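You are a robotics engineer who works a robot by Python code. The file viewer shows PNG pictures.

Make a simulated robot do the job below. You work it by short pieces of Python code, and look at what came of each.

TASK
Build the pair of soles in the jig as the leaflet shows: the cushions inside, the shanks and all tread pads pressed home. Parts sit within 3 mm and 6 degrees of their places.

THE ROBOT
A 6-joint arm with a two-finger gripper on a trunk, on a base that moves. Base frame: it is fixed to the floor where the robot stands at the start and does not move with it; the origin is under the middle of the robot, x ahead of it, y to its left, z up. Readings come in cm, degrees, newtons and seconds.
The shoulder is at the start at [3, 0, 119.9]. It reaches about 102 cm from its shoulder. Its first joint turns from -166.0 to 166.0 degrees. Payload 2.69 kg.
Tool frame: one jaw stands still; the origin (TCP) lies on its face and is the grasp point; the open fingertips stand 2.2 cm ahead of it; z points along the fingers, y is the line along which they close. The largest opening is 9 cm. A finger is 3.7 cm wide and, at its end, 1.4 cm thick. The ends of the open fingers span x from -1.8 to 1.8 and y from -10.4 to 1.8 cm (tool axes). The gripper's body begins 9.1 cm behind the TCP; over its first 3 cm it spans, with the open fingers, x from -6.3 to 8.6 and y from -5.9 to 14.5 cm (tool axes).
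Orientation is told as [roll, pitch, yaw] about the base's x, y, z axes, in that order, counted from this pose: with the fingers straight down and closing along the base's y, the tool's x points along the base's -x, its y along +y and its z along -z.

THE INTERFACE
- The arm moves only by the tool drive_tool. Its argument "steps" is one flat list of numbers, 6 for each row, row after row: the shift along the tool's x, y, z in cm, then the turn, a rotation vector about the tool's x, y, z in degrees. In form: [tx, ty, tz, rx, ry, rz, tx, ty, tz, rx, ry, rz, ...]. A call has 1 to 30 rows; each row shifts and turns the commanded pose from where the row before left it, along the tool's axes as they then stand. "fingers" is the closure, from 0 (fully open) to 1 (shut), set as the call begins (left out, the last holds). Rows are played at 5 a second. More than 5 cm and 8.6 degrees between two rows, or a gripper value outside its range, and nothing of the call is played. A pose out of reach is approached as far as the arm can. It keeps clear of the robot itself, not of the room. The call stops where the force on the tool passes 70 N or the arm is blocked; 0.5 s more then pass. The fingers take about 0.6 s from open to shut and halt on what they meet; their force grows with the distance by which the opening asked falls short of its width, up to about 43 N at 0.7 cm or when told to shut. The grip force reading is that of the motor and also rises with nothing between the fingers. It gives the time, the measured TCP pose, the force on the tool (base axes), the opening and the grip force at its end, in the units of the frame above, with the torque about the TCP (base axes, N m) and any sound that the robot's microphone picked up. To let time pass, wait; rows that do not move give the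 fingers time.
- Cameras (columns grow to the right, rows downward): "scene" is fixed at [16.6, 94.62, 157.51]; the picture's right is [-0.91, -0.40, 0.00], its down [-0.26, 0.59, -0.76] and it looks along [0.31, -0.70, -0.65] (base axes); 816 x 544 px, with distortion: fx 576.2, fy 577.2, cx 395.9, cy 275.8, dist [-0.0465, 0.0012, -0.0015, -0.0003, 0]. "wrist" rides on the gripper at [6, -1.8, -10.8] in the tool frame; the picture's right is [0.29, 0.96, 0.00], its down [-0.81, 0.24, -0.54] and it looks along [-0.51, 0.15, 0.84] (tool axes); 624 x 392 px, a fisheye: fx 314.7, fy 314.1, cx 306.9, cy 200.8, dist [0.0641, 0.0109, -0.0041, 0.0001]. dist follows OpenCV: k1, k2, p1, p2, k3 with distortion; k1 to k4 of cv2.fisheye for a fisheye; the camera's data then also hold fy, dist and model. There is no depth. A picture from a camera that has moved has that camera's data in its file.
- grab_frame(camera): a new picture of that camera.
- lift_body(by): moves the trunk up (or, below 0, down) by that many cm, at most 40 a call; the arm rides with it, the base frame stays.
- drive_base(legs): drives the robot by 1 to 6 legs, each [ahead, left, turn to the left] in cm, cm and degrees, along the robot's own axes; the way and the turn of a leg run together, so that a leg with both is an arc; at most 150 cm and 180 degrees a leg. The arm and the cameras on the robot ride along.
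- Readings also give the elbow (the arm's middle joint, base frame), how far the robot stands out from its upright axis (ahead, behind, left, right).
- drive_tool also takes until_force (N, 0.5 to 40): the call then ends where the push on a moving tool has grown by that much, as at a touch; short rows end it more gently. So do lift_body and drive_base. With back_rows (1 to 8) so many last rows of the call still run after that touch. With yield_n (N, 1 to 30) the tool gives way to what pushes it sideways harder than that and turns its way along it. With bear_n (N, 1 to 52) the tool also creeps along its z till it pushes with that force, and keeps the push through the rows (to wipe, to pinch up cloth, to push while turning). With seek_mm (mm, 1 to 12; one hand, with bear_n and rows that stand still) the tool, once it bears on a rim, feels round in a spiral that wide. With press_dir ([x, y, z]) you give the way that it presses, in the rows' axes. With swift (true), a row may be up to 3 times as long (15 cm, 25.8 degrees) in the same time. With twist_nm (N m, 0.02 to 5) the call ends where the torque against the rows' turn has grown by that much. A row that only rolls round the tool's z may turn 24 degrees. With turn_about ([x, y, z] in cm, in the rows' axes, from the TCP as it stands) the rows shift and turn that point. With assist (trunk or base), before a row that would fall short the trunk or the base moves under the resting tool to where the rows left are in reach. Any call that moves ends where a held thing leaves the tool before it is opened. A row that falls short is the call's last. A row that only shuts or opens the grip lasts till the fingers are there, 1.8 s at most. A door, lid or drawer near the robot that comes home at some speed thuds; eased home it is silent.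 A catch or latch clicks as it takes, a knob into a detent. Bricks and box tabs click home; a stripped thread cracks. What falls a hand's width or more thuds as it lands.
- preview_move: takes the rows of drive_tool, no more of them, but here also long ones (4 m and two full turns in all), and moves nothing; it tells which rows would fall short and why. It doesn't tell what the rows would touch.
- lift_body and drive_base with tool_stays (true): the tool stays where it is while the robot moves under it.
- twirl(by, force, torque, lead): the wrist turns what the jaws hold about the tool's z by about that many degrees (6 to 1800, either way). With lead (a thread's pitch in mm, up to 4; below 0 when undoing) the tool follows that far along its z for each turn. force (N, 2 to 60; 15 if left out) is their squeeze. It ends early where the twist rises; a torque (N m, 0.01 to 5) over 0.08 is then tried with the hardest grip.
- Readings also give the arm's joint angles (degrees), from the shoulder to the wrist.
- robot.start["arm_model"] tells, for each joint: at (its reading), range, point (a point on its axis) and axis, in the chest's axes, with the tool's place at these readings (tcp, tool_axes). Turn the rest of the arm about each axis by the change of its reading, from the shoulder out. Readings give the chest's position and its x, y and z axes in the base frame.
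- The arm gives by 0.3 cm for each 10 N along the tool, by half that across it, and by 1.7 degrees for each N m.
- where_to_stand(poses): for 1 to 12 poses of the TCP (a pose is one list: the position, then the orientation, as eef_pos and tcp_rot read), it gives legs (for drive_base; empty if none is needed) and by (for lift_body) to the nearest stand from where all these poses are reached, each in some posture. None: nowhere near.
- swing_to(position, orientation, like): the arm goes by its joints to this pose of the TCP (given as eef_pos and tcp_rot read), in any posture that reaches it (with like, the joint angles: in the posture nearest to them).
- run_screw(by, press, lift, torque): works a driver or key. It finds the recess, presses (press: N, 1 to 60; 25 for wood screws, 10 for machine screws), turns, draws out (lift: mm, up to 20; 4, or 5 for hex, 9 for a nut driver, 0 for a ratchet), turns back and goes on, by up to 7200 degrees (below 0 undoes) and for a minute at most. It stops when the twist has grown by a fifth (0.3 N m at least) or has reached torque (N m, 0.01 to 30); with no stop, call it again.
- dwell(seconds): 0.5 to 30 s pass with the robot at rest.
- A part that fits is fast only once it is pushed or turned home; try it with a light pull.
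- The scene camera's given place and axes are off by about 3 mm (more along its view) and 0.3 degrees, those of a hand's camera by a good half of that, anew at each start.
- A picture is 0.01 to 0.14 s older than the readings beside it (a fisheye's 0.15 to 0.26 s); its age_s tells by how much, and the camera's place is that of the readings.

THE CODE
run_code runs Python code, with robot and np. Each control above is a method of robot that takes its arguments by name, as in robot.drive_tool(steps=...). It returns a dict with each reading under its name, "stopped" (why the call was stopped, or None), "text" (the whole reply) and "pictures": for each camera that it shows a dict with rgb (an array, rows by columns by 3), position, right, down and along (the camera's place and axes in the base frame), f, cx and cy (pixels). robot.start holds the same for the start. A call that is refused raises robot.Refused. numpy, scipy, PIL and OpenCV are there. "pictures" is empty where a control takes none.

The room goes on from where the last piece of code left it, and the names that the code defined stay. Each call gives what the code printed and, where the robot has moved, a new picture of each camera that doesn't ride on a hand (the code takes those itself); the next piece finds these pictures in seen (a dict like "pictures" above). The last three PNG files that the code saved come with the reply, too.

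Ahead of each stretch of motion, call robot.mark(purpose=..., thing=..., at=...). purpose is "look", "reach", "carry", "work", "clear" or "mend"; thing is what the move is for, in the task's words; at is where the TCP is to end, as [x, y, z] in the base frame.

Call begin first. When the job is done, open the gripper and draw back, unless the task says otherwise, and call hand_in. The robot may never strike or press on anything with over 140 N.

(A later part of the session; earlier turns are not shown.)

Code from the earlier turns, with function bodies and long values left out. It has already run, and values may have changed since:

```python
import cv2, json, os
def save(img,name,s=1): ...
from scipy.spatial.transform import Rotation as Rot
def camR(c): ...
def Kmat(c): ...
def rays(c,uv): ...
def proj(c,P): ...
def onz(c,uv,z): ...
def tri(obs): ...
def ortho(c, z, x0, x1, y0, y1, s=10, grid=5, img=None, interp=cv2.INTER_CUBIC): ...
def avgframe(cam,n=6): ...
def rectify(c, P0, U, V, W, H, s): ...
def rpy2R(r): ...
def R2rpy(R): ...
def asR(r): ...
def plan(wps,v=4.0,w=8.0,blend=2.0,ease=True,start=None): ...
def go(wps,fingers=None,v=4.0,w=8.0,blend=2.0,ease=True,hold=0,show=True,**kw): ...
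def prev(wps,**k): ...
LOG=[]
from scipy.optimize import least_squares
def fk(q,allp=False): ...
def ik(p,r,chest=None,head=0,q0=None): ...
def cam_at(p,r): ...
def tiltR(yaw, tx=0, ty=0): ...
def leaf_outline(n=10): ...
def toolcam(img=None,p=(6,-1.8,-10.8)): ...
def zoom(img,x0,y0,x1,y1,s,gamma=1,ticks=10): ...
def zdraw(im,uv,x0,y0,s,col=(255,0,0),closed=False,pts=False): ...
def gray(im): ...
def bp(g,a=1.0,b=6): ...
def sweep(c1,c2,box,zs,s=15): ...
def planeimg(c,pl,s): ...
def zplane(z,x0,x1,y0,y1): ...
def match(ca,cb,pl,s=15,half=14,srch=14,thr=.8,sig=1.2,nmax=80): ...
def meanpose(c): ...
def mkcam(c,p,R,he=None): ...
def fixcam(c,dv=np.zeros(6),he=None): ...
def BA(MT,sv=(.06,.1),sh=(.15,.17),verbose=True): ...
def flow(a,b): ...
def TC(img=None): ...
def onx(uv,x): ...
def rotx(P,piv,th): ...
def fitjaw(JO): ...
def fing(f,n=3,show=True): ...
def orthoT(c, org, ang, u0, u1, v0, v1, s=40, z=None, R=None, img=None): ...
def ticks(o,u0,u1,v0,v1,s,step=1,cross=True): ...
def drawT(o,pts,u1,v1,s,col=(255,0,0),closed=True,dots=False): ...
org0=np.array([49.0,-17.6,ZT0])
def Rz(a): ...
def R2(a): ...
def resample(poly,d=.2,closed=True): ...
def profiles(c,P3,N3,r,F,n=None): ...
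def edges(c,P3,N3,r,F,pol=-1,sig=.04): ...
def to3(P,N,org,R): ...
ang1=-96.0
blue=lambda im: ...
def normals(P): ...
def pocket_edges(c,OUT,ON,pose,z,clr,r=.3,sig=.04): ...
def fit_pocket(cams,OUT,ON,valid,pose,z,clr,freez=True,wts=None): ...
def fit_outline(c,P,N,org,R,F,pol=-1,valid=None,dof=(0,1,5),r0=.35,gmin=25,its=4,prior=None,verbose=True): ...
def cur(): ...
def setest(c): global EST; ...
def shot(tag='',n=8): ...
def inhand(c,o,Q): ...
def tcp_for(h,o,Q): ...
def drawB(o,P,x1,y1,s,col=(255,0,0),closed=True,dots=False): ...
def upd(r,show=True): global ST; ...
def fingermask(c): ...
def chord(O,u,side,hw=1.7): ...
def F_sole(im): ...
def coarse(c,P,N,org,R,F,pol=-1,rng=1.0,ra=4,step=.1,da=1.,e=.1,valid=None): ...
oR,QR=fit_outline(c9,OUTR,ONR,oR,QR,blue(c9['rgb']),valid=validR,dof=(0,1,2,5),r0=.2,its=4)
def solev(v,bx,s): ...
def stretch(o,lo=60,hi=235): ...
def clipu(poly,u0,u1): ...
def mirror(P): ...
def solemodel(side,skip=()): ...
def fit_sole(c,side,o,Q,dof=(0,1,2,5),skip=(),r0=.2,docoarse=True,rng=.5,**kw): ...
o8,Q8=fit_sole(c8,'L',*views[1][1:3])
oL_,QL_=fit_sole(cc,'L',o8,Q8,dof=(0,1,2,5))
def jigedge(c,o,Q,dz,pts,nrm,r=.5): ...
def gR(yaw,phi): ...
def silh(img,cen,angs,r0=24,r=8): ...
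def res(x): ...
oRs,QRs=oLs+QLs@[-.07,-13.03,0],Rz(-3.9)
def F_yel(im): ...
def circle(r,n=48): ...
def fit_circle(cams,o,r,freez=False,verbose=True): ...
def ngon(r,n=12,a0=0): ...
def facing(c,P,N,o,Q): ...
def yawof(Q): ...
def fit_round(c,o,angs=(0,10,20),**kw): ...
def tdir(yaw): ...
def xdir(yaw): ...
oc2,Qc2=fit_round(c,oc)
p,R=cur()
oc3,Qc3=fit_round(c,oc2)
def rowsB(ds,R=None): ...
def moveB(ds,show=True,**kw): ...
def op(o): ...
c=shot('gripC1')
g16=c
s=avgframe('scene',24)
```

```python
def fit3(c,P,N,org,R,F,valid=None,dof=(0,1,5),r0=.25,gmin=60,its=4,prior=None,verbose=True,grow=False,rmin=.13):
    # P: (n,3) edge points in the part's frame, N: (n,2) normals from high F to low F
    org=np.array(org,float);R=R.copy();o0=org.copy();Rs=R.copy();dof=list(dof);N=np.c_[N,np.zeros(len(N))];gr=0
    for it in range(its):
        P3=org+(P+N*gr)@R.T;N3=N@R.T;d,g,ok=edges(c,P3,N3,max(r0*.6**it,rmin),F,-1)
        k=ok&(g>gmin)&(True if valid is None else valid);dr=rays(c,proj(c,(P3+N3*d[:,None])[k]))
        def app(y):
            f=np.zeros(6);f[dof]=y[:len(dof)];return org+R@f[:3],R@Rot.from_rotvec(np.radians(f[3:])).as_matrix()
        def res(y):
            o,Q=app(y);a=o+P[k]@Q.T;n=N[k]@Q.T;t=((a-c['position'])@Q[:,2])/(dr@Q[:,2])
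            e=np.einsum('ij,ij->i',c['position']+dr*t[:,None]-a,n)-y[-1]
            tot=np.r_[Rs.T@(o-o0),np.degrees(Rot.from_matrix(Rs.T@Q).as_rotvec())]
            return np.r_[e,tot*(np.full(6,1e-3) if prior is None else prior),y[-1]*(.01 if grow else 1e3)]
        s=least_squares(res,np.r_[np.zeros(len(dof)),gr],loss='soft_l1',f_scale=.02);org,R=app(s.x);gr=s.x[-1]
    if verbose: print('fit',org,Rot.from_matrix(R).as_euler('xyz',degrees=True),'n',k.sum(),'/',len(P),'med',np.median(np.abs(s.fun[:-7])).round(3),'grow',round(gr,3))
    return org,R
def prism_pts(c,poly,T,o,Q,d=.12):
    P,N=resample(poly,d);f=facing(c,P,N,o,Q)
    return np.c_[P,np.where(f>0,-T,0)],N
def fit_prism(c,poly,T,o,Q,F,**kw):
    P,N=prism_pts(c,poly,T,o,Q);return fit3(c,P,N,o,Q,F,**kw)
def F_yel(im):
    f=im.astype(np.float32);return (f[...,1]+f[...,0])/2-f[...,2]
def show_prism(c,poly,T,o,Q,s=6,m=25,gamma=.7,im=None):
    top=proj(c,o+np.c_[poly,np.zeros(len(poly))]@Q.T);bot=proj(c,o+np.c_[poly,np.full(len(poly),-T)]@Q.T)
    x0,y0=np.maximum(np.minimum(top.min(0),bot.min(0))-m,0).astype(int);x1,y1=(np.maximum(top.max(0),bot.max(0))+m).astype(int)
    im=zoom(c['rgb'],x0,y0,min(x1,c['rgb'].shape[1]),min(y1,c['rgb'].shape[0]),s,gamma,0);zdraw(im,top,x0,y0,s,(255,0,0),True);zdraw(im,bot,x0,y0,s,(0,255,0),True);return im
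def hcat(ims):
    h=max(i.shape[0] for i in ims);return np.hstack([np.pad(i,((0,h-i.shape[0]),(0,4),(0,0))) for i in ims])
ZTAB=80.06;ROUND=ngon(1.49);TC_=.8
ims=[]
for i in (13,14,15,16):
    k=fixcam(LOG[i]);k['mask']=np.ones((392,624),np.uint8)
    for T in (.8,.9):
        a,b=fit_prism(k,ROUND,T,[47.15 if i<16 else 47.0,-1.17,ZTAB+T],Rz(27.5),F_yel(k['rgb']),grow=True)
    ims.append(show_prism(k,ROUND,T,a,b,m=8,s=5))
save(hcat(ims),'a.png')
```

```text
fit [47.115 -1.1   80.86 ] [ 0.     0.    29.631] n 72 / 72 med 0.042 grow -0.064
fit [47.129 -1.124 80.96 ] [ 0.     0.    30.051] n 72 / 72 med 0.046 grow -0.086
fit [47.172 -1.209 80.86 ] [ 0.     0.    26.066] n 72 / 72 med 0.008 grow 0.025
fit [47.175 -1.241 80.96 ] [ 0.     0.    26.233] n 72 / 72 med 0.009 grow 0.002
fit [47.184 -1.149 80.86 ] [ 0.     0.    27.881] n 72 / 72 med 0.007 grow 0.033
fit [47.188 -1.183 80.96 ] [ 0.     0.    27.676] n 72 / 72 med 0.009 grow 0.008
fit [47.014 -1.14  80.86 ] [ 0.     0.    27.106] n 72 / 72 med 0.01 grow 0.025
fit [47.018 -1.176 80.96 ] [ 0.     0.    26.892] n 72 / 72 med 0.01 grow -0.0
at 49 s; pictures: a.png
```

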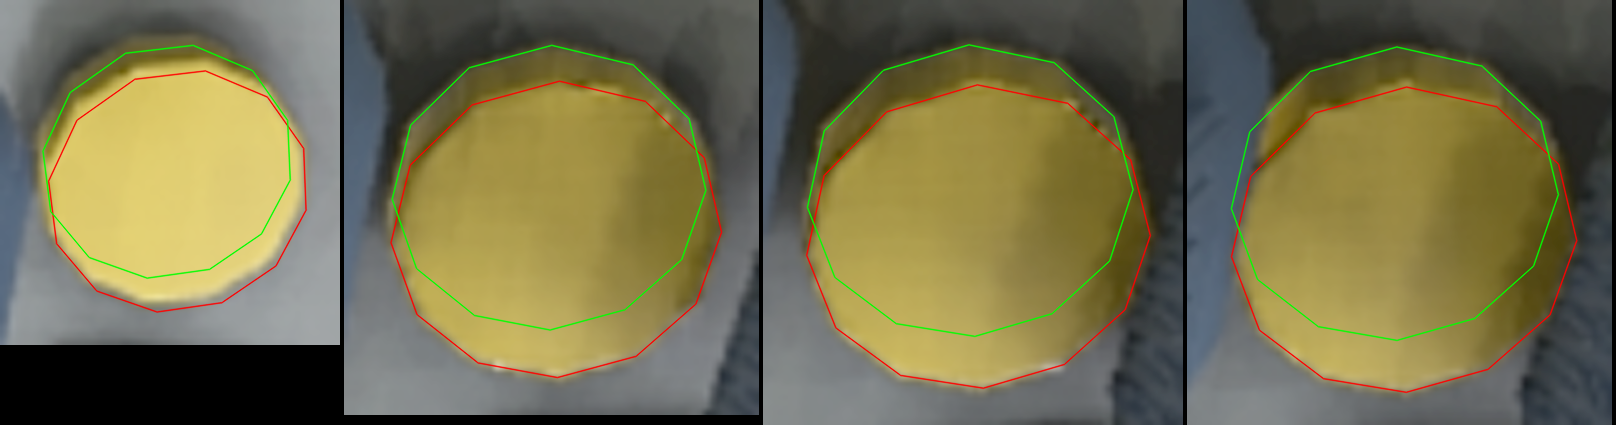

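```python
ROUND=ngon(1.5);TCU=.85
k=g16;kk=dict(k);kk['mask']=np.ones((392,624),np.uint8)
a,b=fit_prism(kk,ROUND,TCU,[47.0,-1.17,ZTAB+TCU],Rz(27),F_yel(k['rgb']));hC=inhand(k,a,b);print(hC[0])
OBL=np.array([(1.05,1.6),(.75,2.35),(0,2.68),(-.75,2.35),(-1.05,1.6),(-1.05,-1.6),(-.75,-2.35),(0,-2.68),(.75,-2.35),(1.05,-1.6)])
SV=[]
for i,side,o,Q in [(3,'L',org0,Rz(ang1)),(4,'L',org0,Rz(ang1)),(8,'L',o8,Q8),(9,'R',oR,QR),(11,'L',oL_,QL_),(13,'R',oRs,QRs),(9,'L',o8+[.3,0,0],Q8)]:
    k=fixcam(LOG[i])
    if i==11: m=fingermask(k);m[:,:395]=0;k['mask']=m
    o,Q=fit_sole(k,side,o,Q,dof=range(6),prior=[1e-3,1e-3,1e-3,.3,.3,1e-3],verbose=False);SV.append((i,side,k,o,Q))
for nm,poly,cen in [('round',ngon(1.56),(-9.5,-.27)),('obl',OBL,(3.58,-.37))]:
    P,N=resample(poly,.15)
    for dz in (.25,.33):
        for i,side,k,o,Q in SV:
            sg=1 if side=='L' else -1;c0=o+Q@[cen[0],cen[1]*sg,-dz]
            uv=proj(k,c0)[0]
            if not(10<uv[0]<614 and 10<uv[1]<380) or not fingermask(k)[int(uv[1]),int(uv[0])] or (i==11 and nm=='obl'): continue
            a,b=fit3(k,np.c_[P,np.zeros(len(P))],-N,c0,Q,blue(k['rgb']),grow=True,verbose=False)
            P3,N3=to3(P,N,a,b);d,g,ok=edges(k,P3,N3,.14,blue(k['rgb']),+1)
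            print(nm,dz,i,side,(Q.T@(a-o))*[1,sg,1],round(yawof(Q.T@b)*sg,1),'grow',np.median(d[ok]).round(3),ok.sum())
```

```text
fit [47.015 -1.157 80.91 ] [ 0.    0.   26.98] n 72 / 72 med 0.01 grow 0.0
[-0.048 -1.409  1.244]
round 0.25 8 L [-9.51  -0.261 -0.25 ] -0.4 grow 0.004 60
round 0.25 11 L [-9.498 -0.314 -0.25 ] -0.3 grow 0.005 60
round 0.33 8 L [-9.504 -0.267 -0.33 ] -0.4 grow 0.01 60
round 0.33 11 L [-9.51  -0.247 -0.33 ] -0.3 grow 0.015 60
obl 0.25 3 L [ 3.561 -0.395 -0.25 ] 0.0 grow 0.071 82
obl 0.25 4 L [ 3.552 -0.395 -0.25 ] 0.0 grow 0.072 82
obl 0.25 8 L [ 3.55  -0.381 -0.25 ] 0.0 grow 0.071 82
obl 0.25 9 R [ 3.598 -0.417 -0.25 ] -0.1 grow 0.07 82
obl 0.25 13 R [ 3.616 -0.345 -0.25 ] -0.2 grow 0.075 82
obl 0.25 9 L [ 3.648 -0.395 -0.25 ] 0.2 grow 0.061 82
obl 0.33 3 L [ 3.616 -0.401 -0.33 ] 0.1 grow 0.074 82
obl 0.33 4 L [ 3.626 -0.407 -0.33 ] 0.0 grow 0.077 82
obl 0.33 8 L [ 3.607 -0.39  -0.33 ] 0.1 grow 0.074 82
obl 0.33 9 R [ 3.654 -0.413 -0.33 ] -0.1 grow 0.073 82
obl 0.33 13 R [ 3.61  -0.441 -0.33 ] -0.2 grow 0.079 82
obl 0.33 9 L [ 3.547 -0.38  -0.33 ] 0.2 grow 0.064 82
at 49 s; pictures: none, as the robot has not moved
```

```python
HOLE={'round':np.array([-9.505,-.265]),'obl':np.array([3.59,-.39])};DF=.30
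SOLE={'L':(np.array([47.96,22.78,83.05]),Rz(-2.9)),'R':(np.array([47.14,9.76,83.03]),Rz(-3.75))}
def spot(side,uv,dz=0,S=None):
    o,Q=SOLE[side] if S is None else S;return o+Q@[uv[0],uv[1]*(1 if side=='L' else -1),dz]
robot.mark(purpose='carry',thing='round cushion',at=[36.5,10.9,85.4])
p,R=tcp_for(hC,spot('R',HOLE['round'],TCU+.45),Rz(30-3.75));print(p,R2rpy(R))
setest(g16);p0,R0_=cur()
wp=[(p0+[0,0,5],R0_),(p+[0,0,2],R),(p,R)];prev(wp)
go(wp,v=3,blend=1.5,hold=3)
c=shot('overC1');save(c['rgb'],'a.png',2)
kk=dict(c);kk['mask']=np.ones((392,624),np.uint8)
a,b=fit_prism(kk,ROUND,TCU,c['p']+c['R']@hC[0],c['R']@hC[1],F_yel(c['rgb']));print(inhand(c,a,b)[0],hC[0])
save(hcat([zoom(LOG[i]['rgb'],220,110,325,210,6,.6) for i in (16,17)]),'b.png')
```

```text
[36.57  10.954 85.821] [11.046  0.25  72.318]
8 every row is in reach
t 51.4 pos [36.62, 10.98, 85.86] rot [11.4, 0.0, 72.0] F [-0.7, 0.7, 0.1] M [-0.02, 0.01, 0.0] open 2.72 grip 25.1 | stop: 
    ['mean force: [-0.14, 0.16, -0.09]']
fit [37.711 10.705 84.365] [ 0.321 -0.033 26.371] n 72 / 72 med 0.01 grow -0.0
[-0.047 -1.412  1.243] [-0.048 -1.409  1.244]
at 51 s; pictures: scene, a.png, b.png
```

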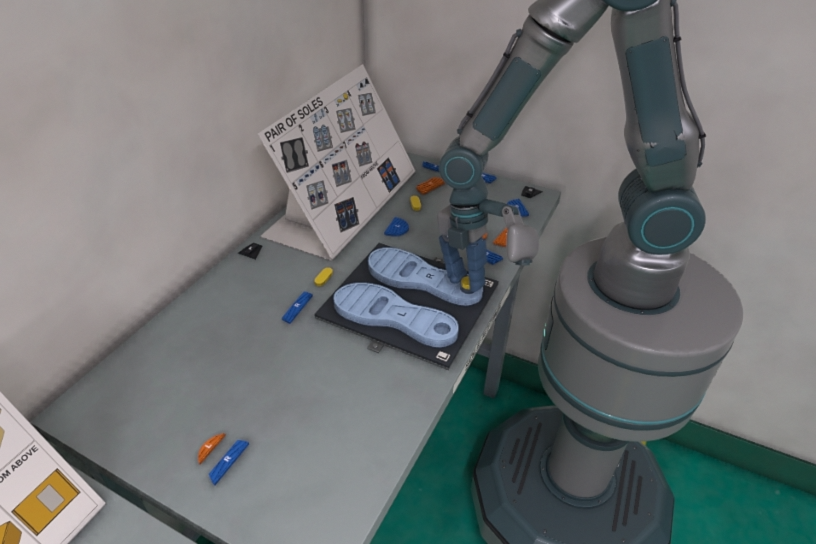

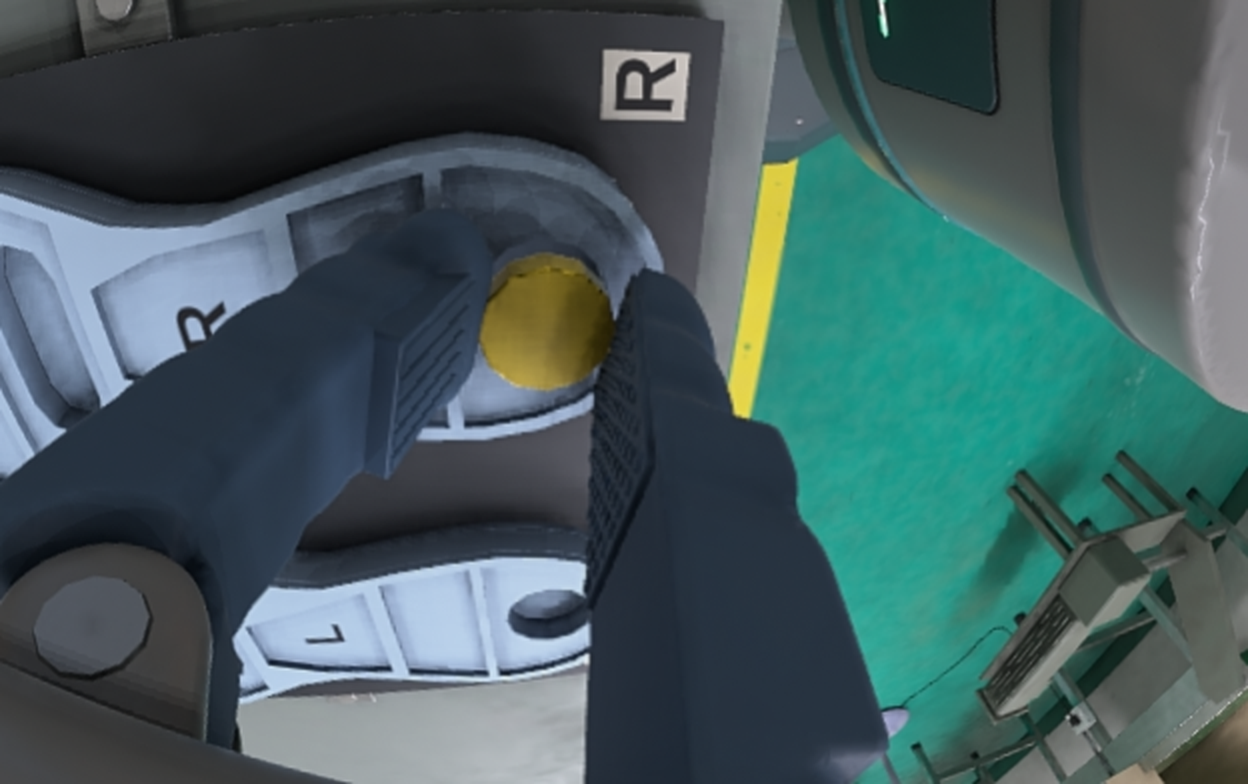

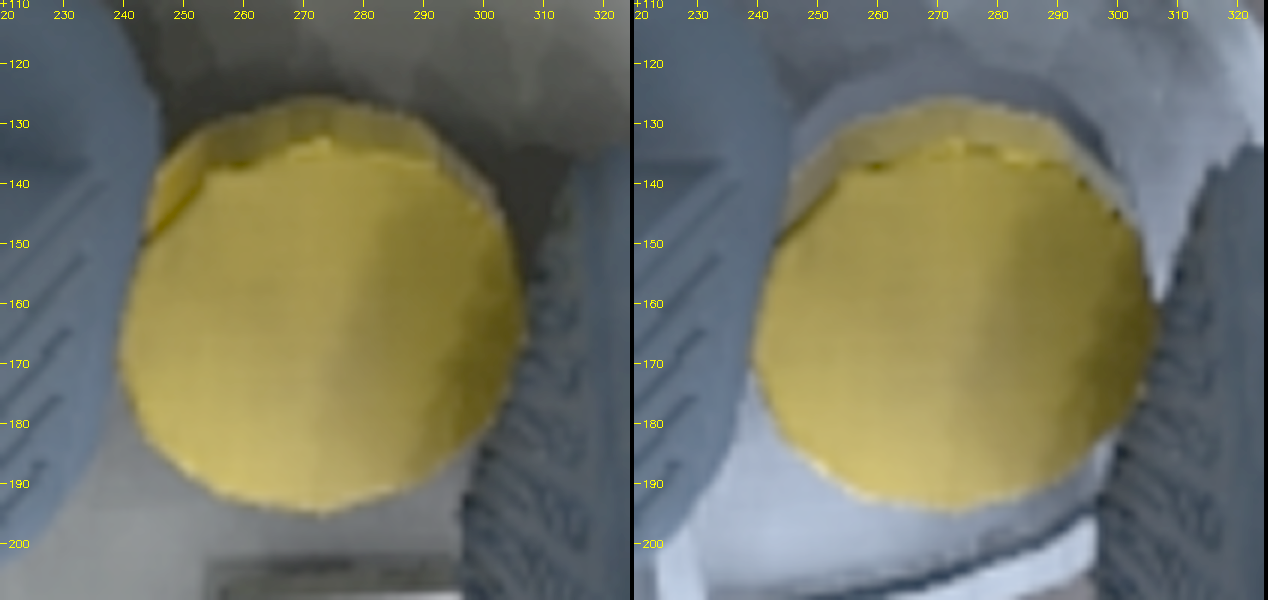

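```python
c17=c
def F_log(im): return 150*np.log(im.astype(np.float32).mean(2)+12)
def maskout(c,prisms,m=None,grow=5):
    m=fingermask(c) if m is None else m
    for poly,T,o,Q in prisms:
        uv=proj(c,np.vstack([o+np.c_[poly,np.full(len(poly),z)]@Q.T for z in (0,-T)]))
        k=np.zeros_like(m);cv2.fillConvexPoly(k,cv2.convexHull(np.clip(uv,-2000,2000).astype(np.int32)),1);k=cv2.dilate(k,np.ones((grow,grow),np.uint8));m=m*(1-k)
    return m
def loc_sole(c,side,prisms=(),skip=(),S=None,focus=None,show=None,dof=range(6),holes=True,r0=.3,verbose=True):
    o,Q=SOLE[side] if S is None else S
    k=dict(c);k['mask']=maskout(c,prisms)
    P,N,lab=solemodel(side,skip);f=facing(c,P,N,o,Q);v=~((lab=='out')&(f>-.02))
    P=np.c_[P,np.zeros(len(P))];sg=1 if side=='L' else -1
    for nm,poly,rec in [('round',ngon(1.57),'heel'),('obl',OBLH,'ball')]:
        if holes and rec not in skip and nm not in skip:
            p,n=resample(poly,.25);P=np.vstack([P,np.c_[p+HOLE[nm]*[1,sg],np.full(len(p),-DF)]]);N=np.vstack([N,-n]);v=np.r_[v,np.ones(len(p),bool)]
    if focus is not None: v&=np.abs(P[:,0]-focus[0])<focus[1]
    o,Q=fit3(k,P,N,o,Q,F_log(c['rgb']),valid=v,dof=dof,r0=r0,gmin=50,its=5,prior=[.05,.05,.3,.35,.35,.05],verbose=verbose,rmin=.12)
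    if show:
        im=zoom(c['rgb'],0,0,624,392,2,.75,0);uv=proj(c,(o+P@Q.T)[v]);ok=(uv[:,0]>0)&(uv[:,0]<623)&(uv[:,1]>0)&(uv[:,1]<391);uv=uv[ok];uv=uv[k['mask'][uv[:,1].astype(int),uv[:,0].astype(int)]>0]
        for q in (uv+.5)*2-.5: cv2.circle(im,(int(round(q[0])),int(round(q[1]))),1,(255,0,0),-1)
        save(im,show)
    return o,Q
def offs(poly,d):
    n=len(poly);out=[]
    for i in range(n):
        a,b,c_=poly[i-1],poly[i],poly[(i+1)%n];t1=(b-a)/np.linalg.norm(b-a);t2=(c_-b)/np.linalg.norm(c_-b);n1=np.array([t1[1],-t1[0]]);n2=np.array([t2[1],-t2[0]]);out.append(b+d*(n1+n2)/max(1+n1@n2,.3))
    return np.array(out)
OBLH=offs(OBL,.073)
held=(ROUND,TCU,a,b)
for foc in (None,(-9.5,7),(-9.5,4)):
    S=loc_sole(c17,'R',[held],focus=foc,show='a.png' if foc is None else None)
    print('   cushion bottom - hole (sole axes)',S[1].T@(a-b[:,2]*TCU-spot('R',HOLE['round'],0,S)),yawof(S[1].T@b))
```

```text
fit [47.128  9.803 83.072] [-0.433 -0.069 -3.963] n 169 / 875 med 0.013 grow 0.0
   cushion bottom - hole (sole axes) [ 0.047 -0.015  0.457] 30.333275460240397
fit [47.129  9.871 83.022] [-0.049 -0.012 -3.583] n 93 / 875 med 0.013 grow 0.0
   cushion bottom - hole (sole axes) [ 0.051 -0.016  0.496] 29.95368057580724
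fit [47.116  9.945 82.974] [-0.001 -0.007 -3.225] n 73 / 875 med 0.015 grow 0.0
   cushion bottom - hole (sole axes) [ 0.07  -0.03   0.542] 29.595608308690366
at 51 s; pictures: a.png
```

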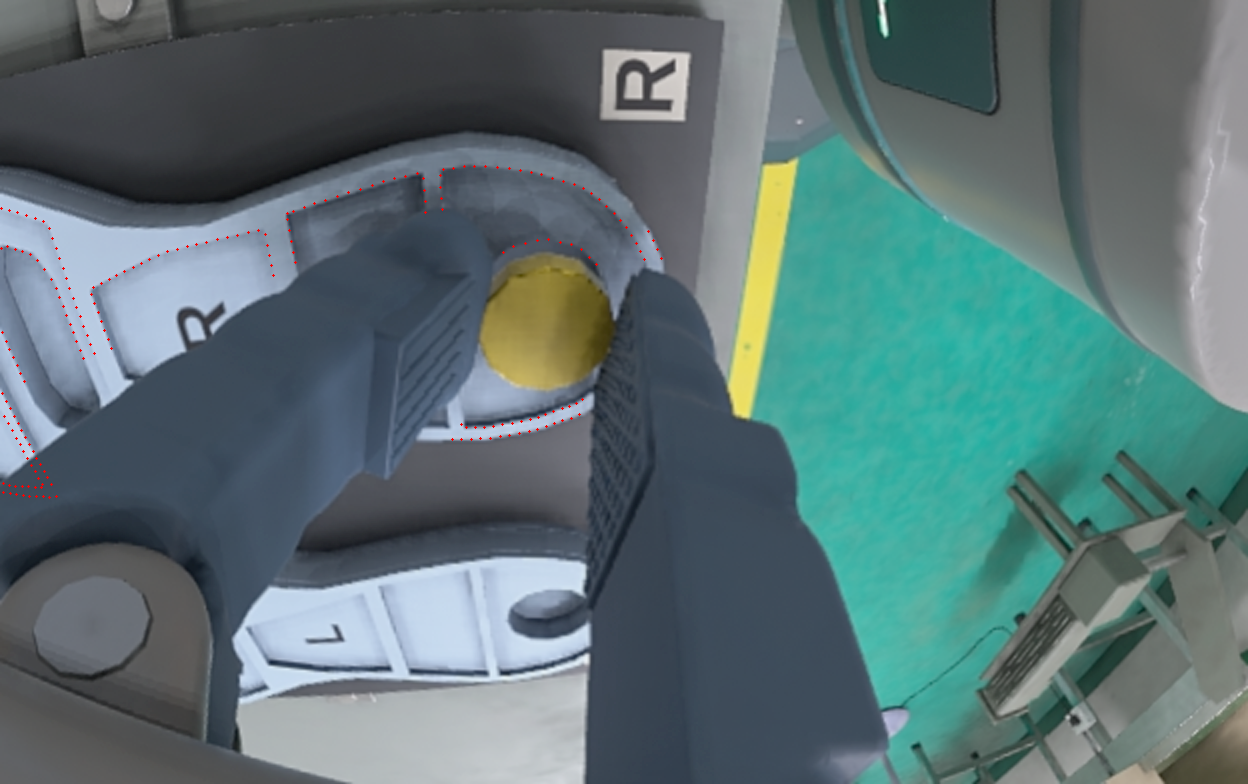

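```python
def descend(dxy,dz,v=.2,f=2.5,first=.2,**kw):
    n=max(int(np.ceil((dz-first)/v)),1)
    return moveB([(dxy[0],dxy[1],-first)]+[(0,0,-(dz-first)/n)]*n,until_force=f,**kw)
def heldnow(c,h): return c['p']+c['R']@h[0],c['R']@h[1]
setest(c17)
descend((-.05,.018),.9)
c=shot('downC1');a,b=heldnow(c,hC)
S=loc_sole(c,'R',[(ROUND,TCU,a,b)],show='a.png')
print('   cushion bottom - hole (sole axes)',S[1].T@(a-b[:,2]*TCU-spot('R',HOLE['round'],0,S)),yawof(S[1].T@b))
```

```text
t 53.1 pos [36.63, 11.06, 85.14] rot [11.4, 0.0, 72.0] F [0.0, 0.1, 0.5] M [0.03, -0.03, 0.02] open 2.72 grip 25.4 | stop: stopped in row 5: the force on the tool changed by as much as was aske
fit [47.122  9.763 83.022] [-0.298 -0.032 -3.989] n 149 / 875 med 0.013 grow 0.0
   cushion bottom - hole (sole axes) [ 0.011 -0.01  -0.229] 29.90230567388104
at 53 s; pictures: scene, a.png
```

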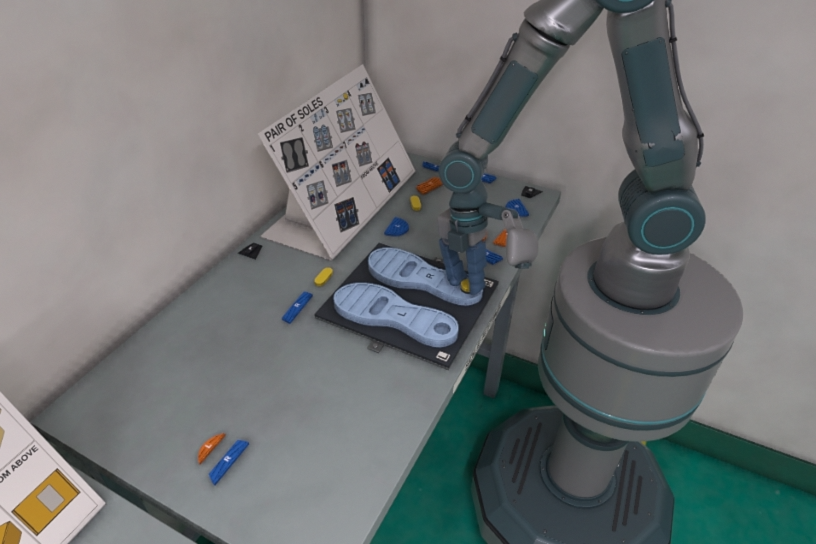

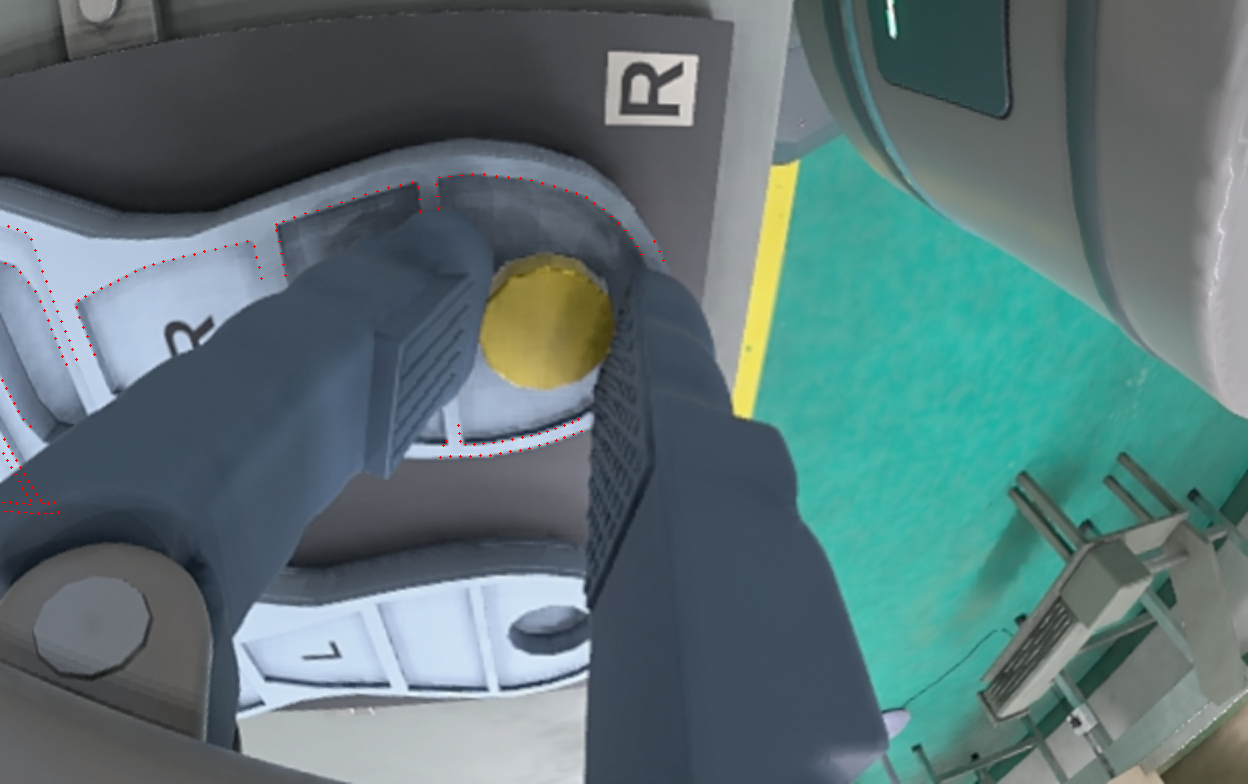

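```python
robot.mark(purpose='clear',thing='round cushion',at=[36.6,11,88])
moveB([(0,0,0),(0,0,.05),(0,0,.1),(0,0,0)],fingers=op(3.2))
c=shot('relC1');save(c['rgb'],'a.png',2)
S=loc_sole(c,'R',[(ROUND,TCU,a,b)])
kk=dict(c);P,N=resample(ROUND,.12)
save(zoom(c['rgb'],200,80,340,230,7,.6),'b.png')
```

```text
t 54.5 pos [36.57, 11.04, 85.4] rot [11.0, 0.1, 72.0] F [-0.7, 0.6, 1.3] M [-0.01, -0.01, 0.02] open 3.21 grip 0.1 | stop: 
fit [47.148  9.785 83.094] [-0.288 -0.13  -4.004] n 153 / 875 med 0.016 grow 0.0
at 55 s; pictures: scene, a.png, b.png
```

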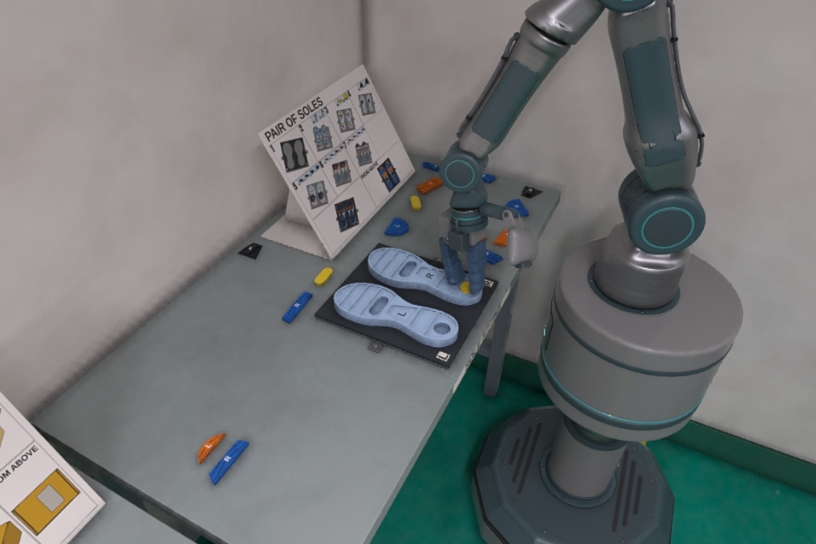

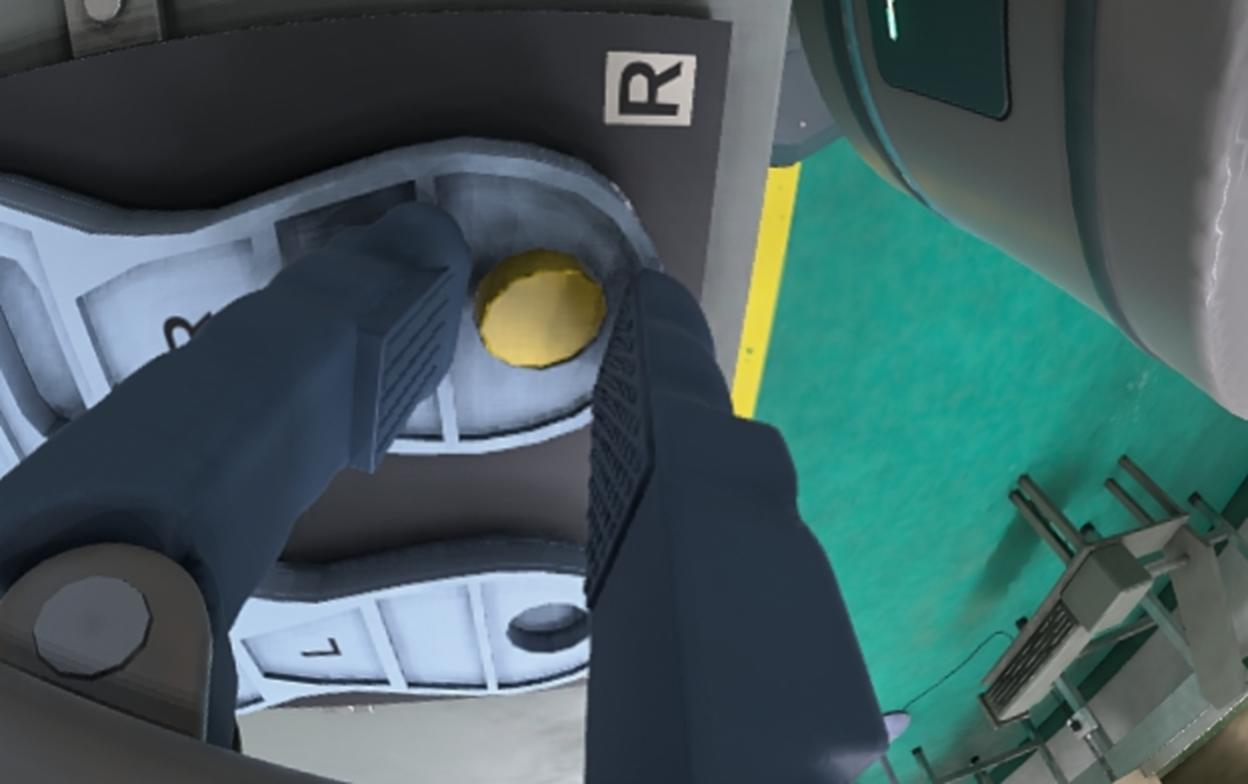

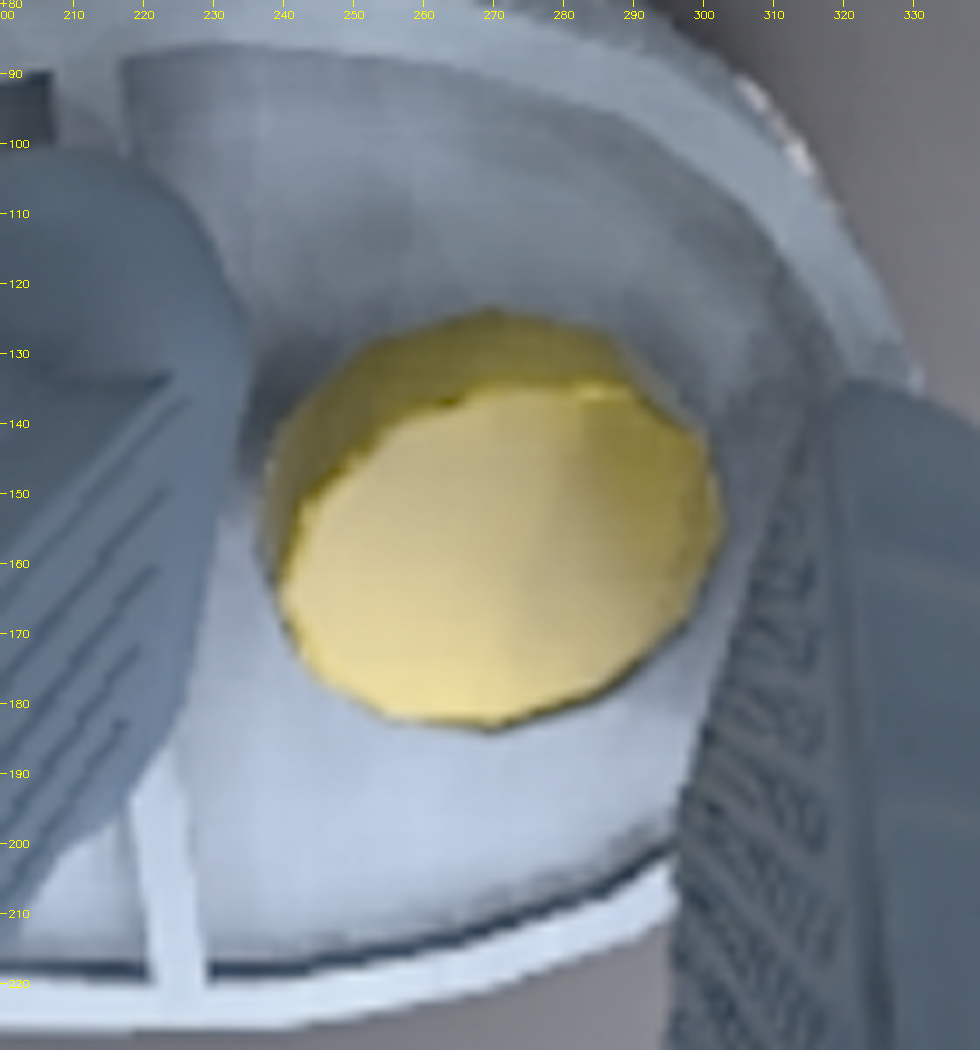

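```python
c19=c;S19=S
kk=dict(c19);kk['mask']=np.ones((392,624),np.uint8)
o0=spot('R',HOLE['round'],-DF+.42,S19);Q0=S19[1]@Rot.from_rotvec(np.radians([-12,-12,0])).as_matrix()@Rz(30)
top=np.array([(270,134),(288,135.5),(299.5,143),(302.5,155),(297.5,168),(286,178),(270,183),(254,181.5),(243,173),(239.5,161),(244,149),(255,139.5)])
best=None
for sh in range(12):
    def res(y):
        Q=Rot.from_rotvec(np.radians(y[3:])).as_matrix()@Q0;return (proj(c19,o0+y[:3]+np.c_[ROUND,np.zeros(12)]@Q.T)-np.roll(top[::-1],sh,0)).ravel()
    s=least_squares(res,np.zeros(6))
    Q=Rot.from_rotvec(np.radians(s.x[3:])).as_matrix()@Q0
    if Q[2,2]>.85 and (best is None or s.cost<best[0]): best=(s.cost,o0+s.x[:3],Q)
_,a,b=best;print(best[0],'top centre rel hole mouth',S19[1].T@(a-spot('R',HOLE['round'],-DF,S19)),'normal',S19[1].T@b[:,2],'bottom',S19[1].T@(a-b[:,2]*TCU-spot('R',HOLE['round'],-DF,S19)))
im=zoom(c19['rgb'],200,80,340,230,7,.6)
for z,col in((0,(255,0,0)),(-TCU,(0,255,0))): zdraw(im,proj(c19,a+np.c_[ROUND,np.full(12,z)]@b.T),200,80,7,col,True)
zdraw(im,proj(c19,spot('R',HOLE['round'],-DF,S19)+np.c_[ngon(1.57),np.zeros(12)]@S19[1].T),200,80,7,(0,0,255),True)
save(im,'a.png')
s=avgframe('scene',24);save(zoom(s['rgb'],435,255,495,310,16,.8,5),'b.png')
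```

```text
10.15418543492075 top centre rel hole mouth [-0.073  0.281 -0.143] normal [-0.083  0.22   0.972] bottom [-0.003  0.094 -0.969]
at 55 s; pictures: a.png, b.png
```

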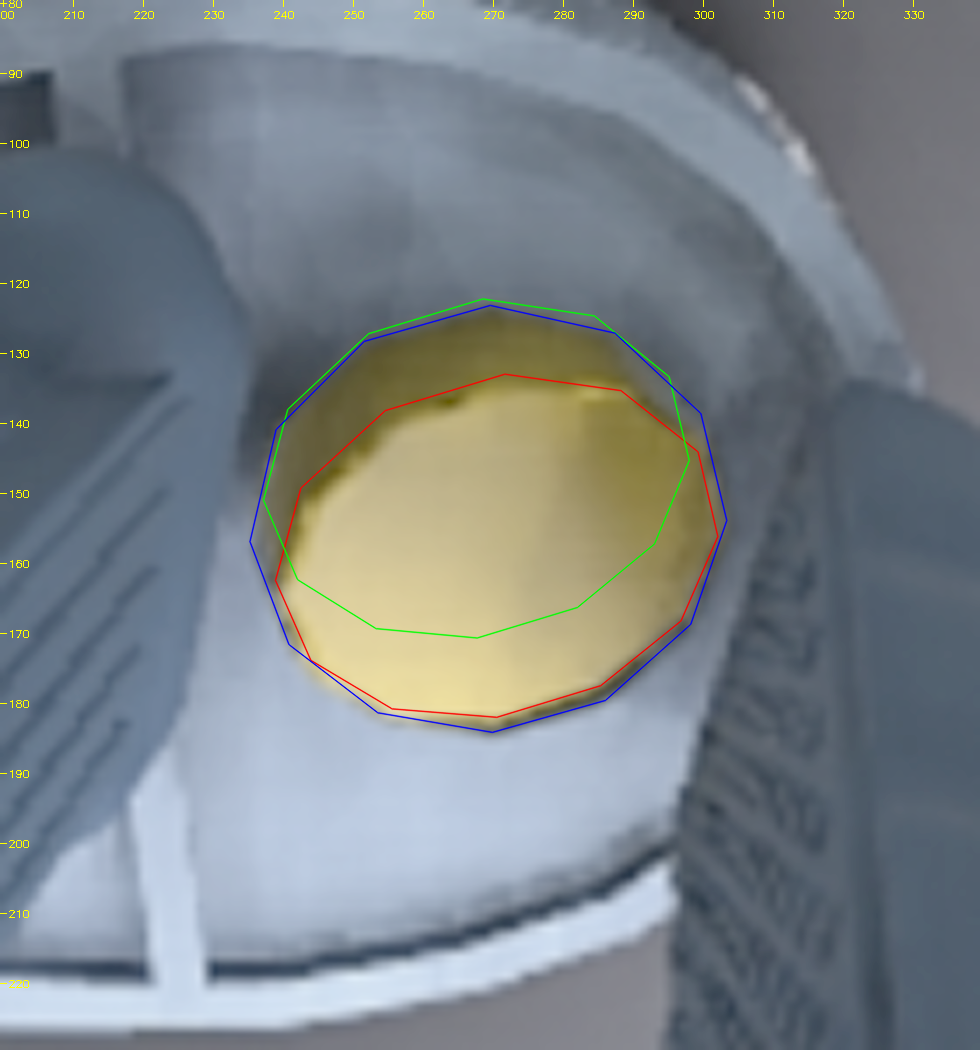

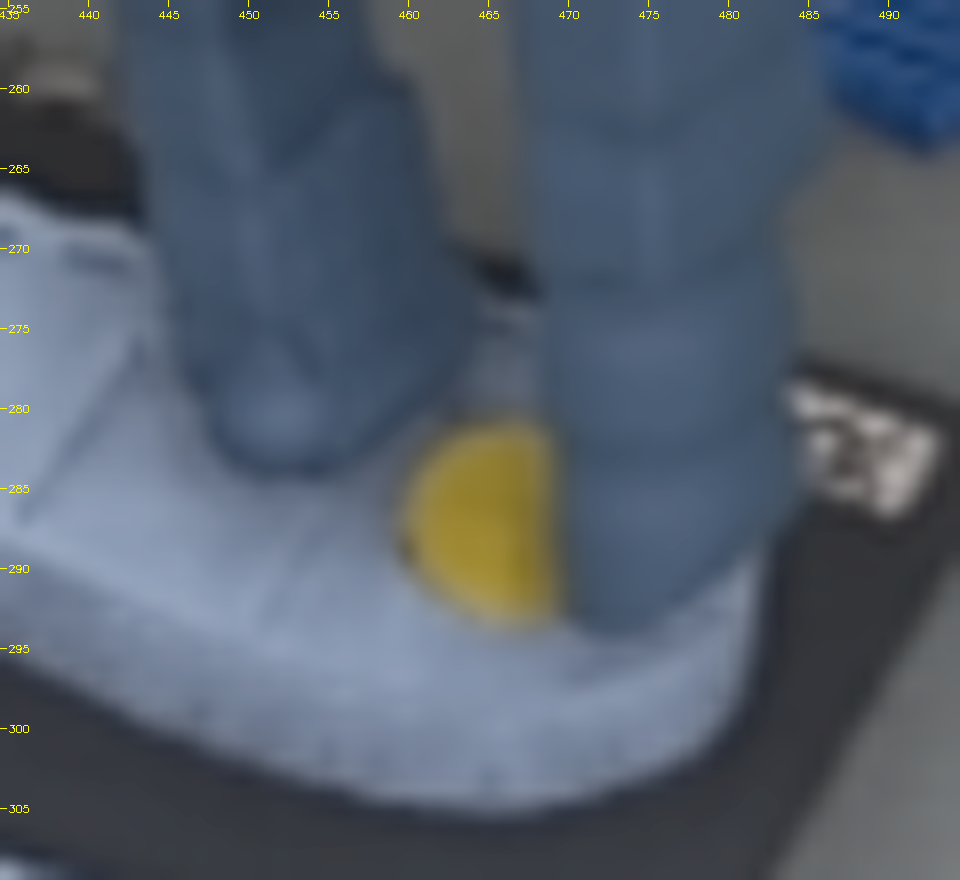

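```python
robot.mark(purpose='mend',thing='round cushion',at=[34.5,11.1,85.1])
setest(c19);d=tdir(72)*1.97+xdir(72)*.5
moveB([(0,0,.6),d*.35+[0,0,.3],d*.5,d*.15+[0,0,-.1]])
low=np.array([-.35,.94,0])
moveB([low*.03+[0,0,-.2]]*6,until_force=7)
c=shot('pressC1');save(c['rgb'],'a.png',2)
S=loc_sole(c,'R',[(ROUND,TCU,a,b)],S=S19)
print('TCP over top',c['p'][2]-S[0][2])
```

```text
t 55.6 pos [34.72, 11.21, 86.14] rot [11.0, 0.1, 72.0] F [-0.3, -0.4, 0.0] M [-0.03, -0.01, -0.01] open 3.21 grip 0.1 | stop: 
t 57.1 pos [34.62, 11.26, 84.99] rot [11.0, 0.1, 72.0] F [-0.1, 2.1, 2.9] M [0.01, -0.1, 0.06] open 3.15 grip 0.0 | stop: 
fit [47.167  9.804 83.013] [-0.334 -0.252 -3.988] n 150 / 875 med 0.014 grow 0.0
TCP over top 1.9711206825772223
at 57 s; pictures: scene, a.png
```

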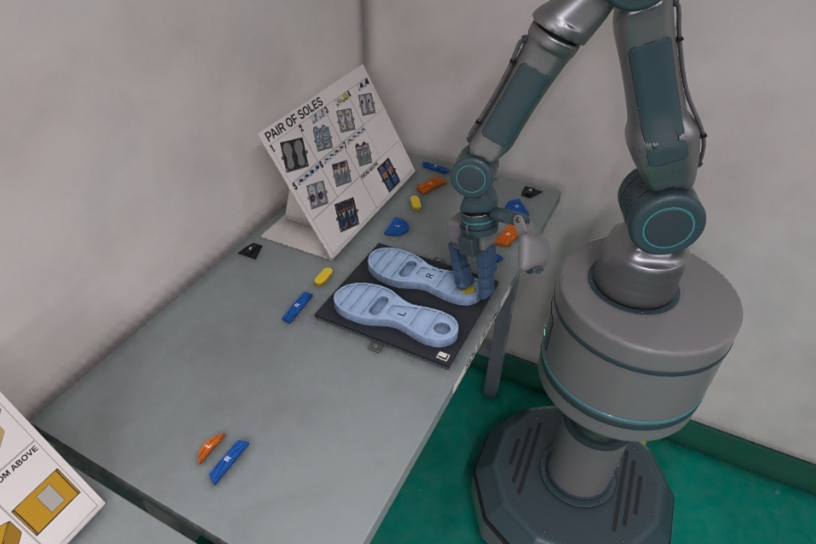

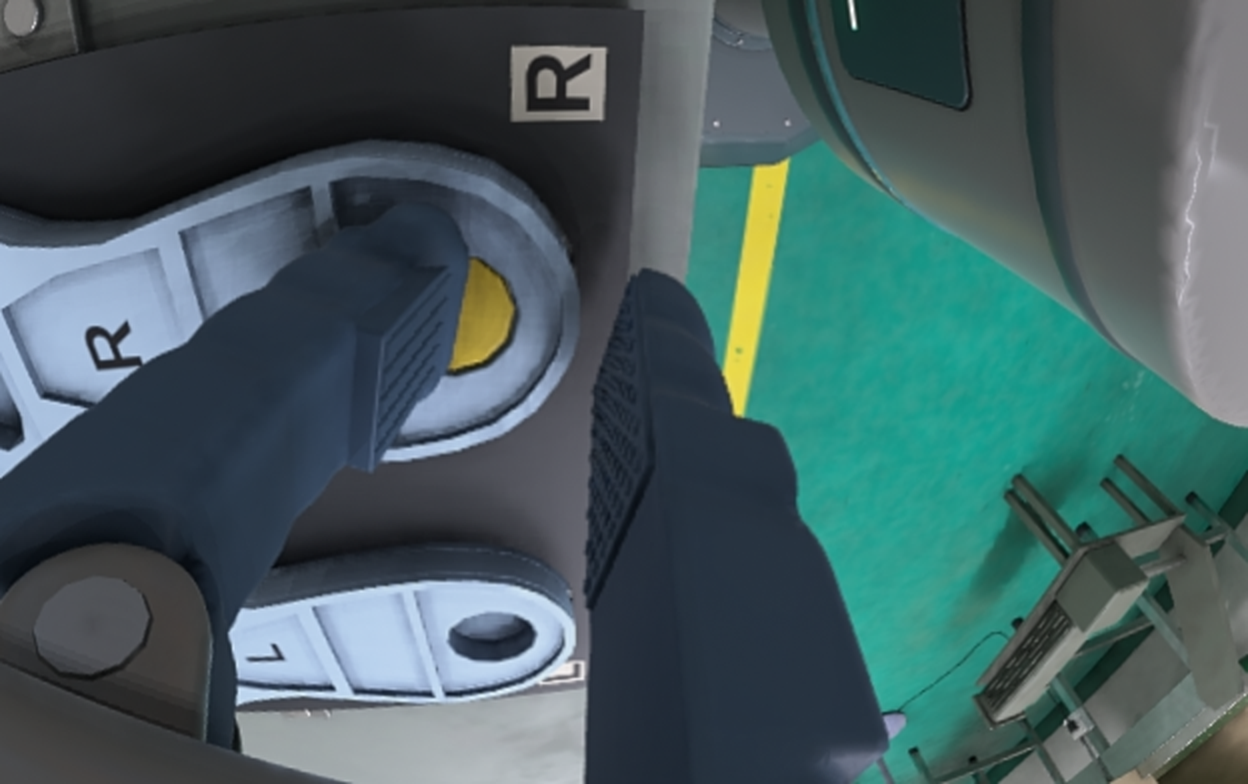

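```python
from scipy.optimize import brentq
ZTAB=80.15;TCU=.8;RB=.85;PIV=(-4.77,-8.5);RJ=9.22;ZF=2.03
def ball(o,phi):
    y=-(o+RB);z=PIV[1]+np.sqrt(RJ**2-(y-PIV[0])**2);s_,c_=np.sin(np.radians(phi)),np.cos(np.radians(phi))
    return y*c_+z*s_,z*c_-y*s_     # h (toward the fixed jaw), depth below the TCP
def gap(o,phi,dtop):
    h,d=ball(o,phi);dz=max(dtop-d,0);hf=min(dtop,ZF*np.cos(np.radians(phi)))*np.tan(np.radians(phi))
    return hf-(h+np.sqrt(max(RB**2-dz**2,0))),hf
def design(w,T,phi,lift=0.03,extra=.55,verbose=True):
    # TCP height over the table so that the lower tip is 'lift' above it at contact
    o=w
    for i in range(8):
        H_=max(ball(o,phi)[1]+RB,ZF*np.cos(np.radians(phi)))+lift;o=brentq(lambda q:gap(q,phi,H_-T)[0]-w,0,9.9)
    pre=min(o+extra,9);Hpre=max(ball(pre,phi)[1]+RB,ZF*np.cos(np.radians(phi)))
    D=dict(w=w,T=T,phi=phi,o=o,pre=pre,H=H_,Hpre=Hpre,hf=gap(o,phi,H_-T)[1],tip=H_-ZF*np.cos(np.radians(phi)),ballb=H_-ball(o,phi)[1]-RB)
    if verbose: print({k:round(float(v),2) for k,v in D.items()})
    return D
design(2.9,.8,11,.08,.5)
for i in (9,10):
    k=fixcam(LOG[i])
    a,b=fit_prism(k,OBL,TCU,[66.7,17.4,ZTAB+TCU],Rz(-2),F_yel(k['rgb']),r0=.6,its=6,grow=True)
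k=fixcam(LOG[9]);a,b=fit_prism(k,OBL,TCU,a,b,F_yel(k['rgb']),r0=.2,grow=True);oA,QA=a,b
ims=[show_prism(k,OBL,TCU,a,b,m=8)]
for i in (3,4):
    k=fixcam(LOG[i])
    a,b=fit_prism(k,OBL,TCU,[59.5,-16.1,ZTAB+TCU],Rz(31),F_yel(k['rgb']),r0=.6,its=6,grow=True);ims.append(show_prism(k,OBL,TCU,a,b,m=8))
oB,QB=a,b
save(hcat(ims),'a.png')
for ph in (13,15,17): design(2.1,.8,ph,.08)
```

```text
{'w': 2.9, 'T': 0.8, 'phi': 11.0, 'o': 2.8, 'pre': 3.3, 'H': 2.27, 'Hpre': 2.33, 'hf': 0.28, 'tip': 0.27, 'ballb': 0.08}
fit [66.545 17.443 80.95 ] [ 0.     0.    -1.346] n 104 / 110 med 0.021 grow -0.109
fit [66.38  17.463 80.95 ] [ 0.     0.    -1.107] n 81 / 110 med 0.007 grow -0.192
fit [66.546 17.401 80.95 ] [ 0.     0.    -1.266] n 106 / 110 med 0.025 grow -0.103
fit [ 59.692 -16.271  80.95 ] [ 0.     0.    30.872] n 110 / 110 med 0.024 grow -0.005
fit [ 60.006 -16.301  80.95 ] [ 0.     0.    30.556] n 110 / 110 med 0.025 grow -0.073
{'w': 2.1, 'T': 0.8, 'phi': 13.0, 'o': 1.99, 'pre': 2.54, 'H': 2.07, 'Hpre': 2.21, 'hf': 0.29, 'tip': 0.09, 'ballb': 0.08}
{'w': 2.1, 'T': 0.8, 'phi': 15.0, 'o': 1.96, 'pre': 2.51, 'H': 2.15, 'Hpre': 2.31, 'hf': 0.36, 'tip': 0.19, 'ballb': 0.08}
{'w': 2.1, 'T': 0.8, 'phi': 17.0, 'o': 1.92, 'pre': 2.47, 'H': 2.22, 'Hpre': 2.4, 'hf': 0.43, 'tip': 0.28, 'ballb': 0.08}
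at 57 s; pictures: a.png
```

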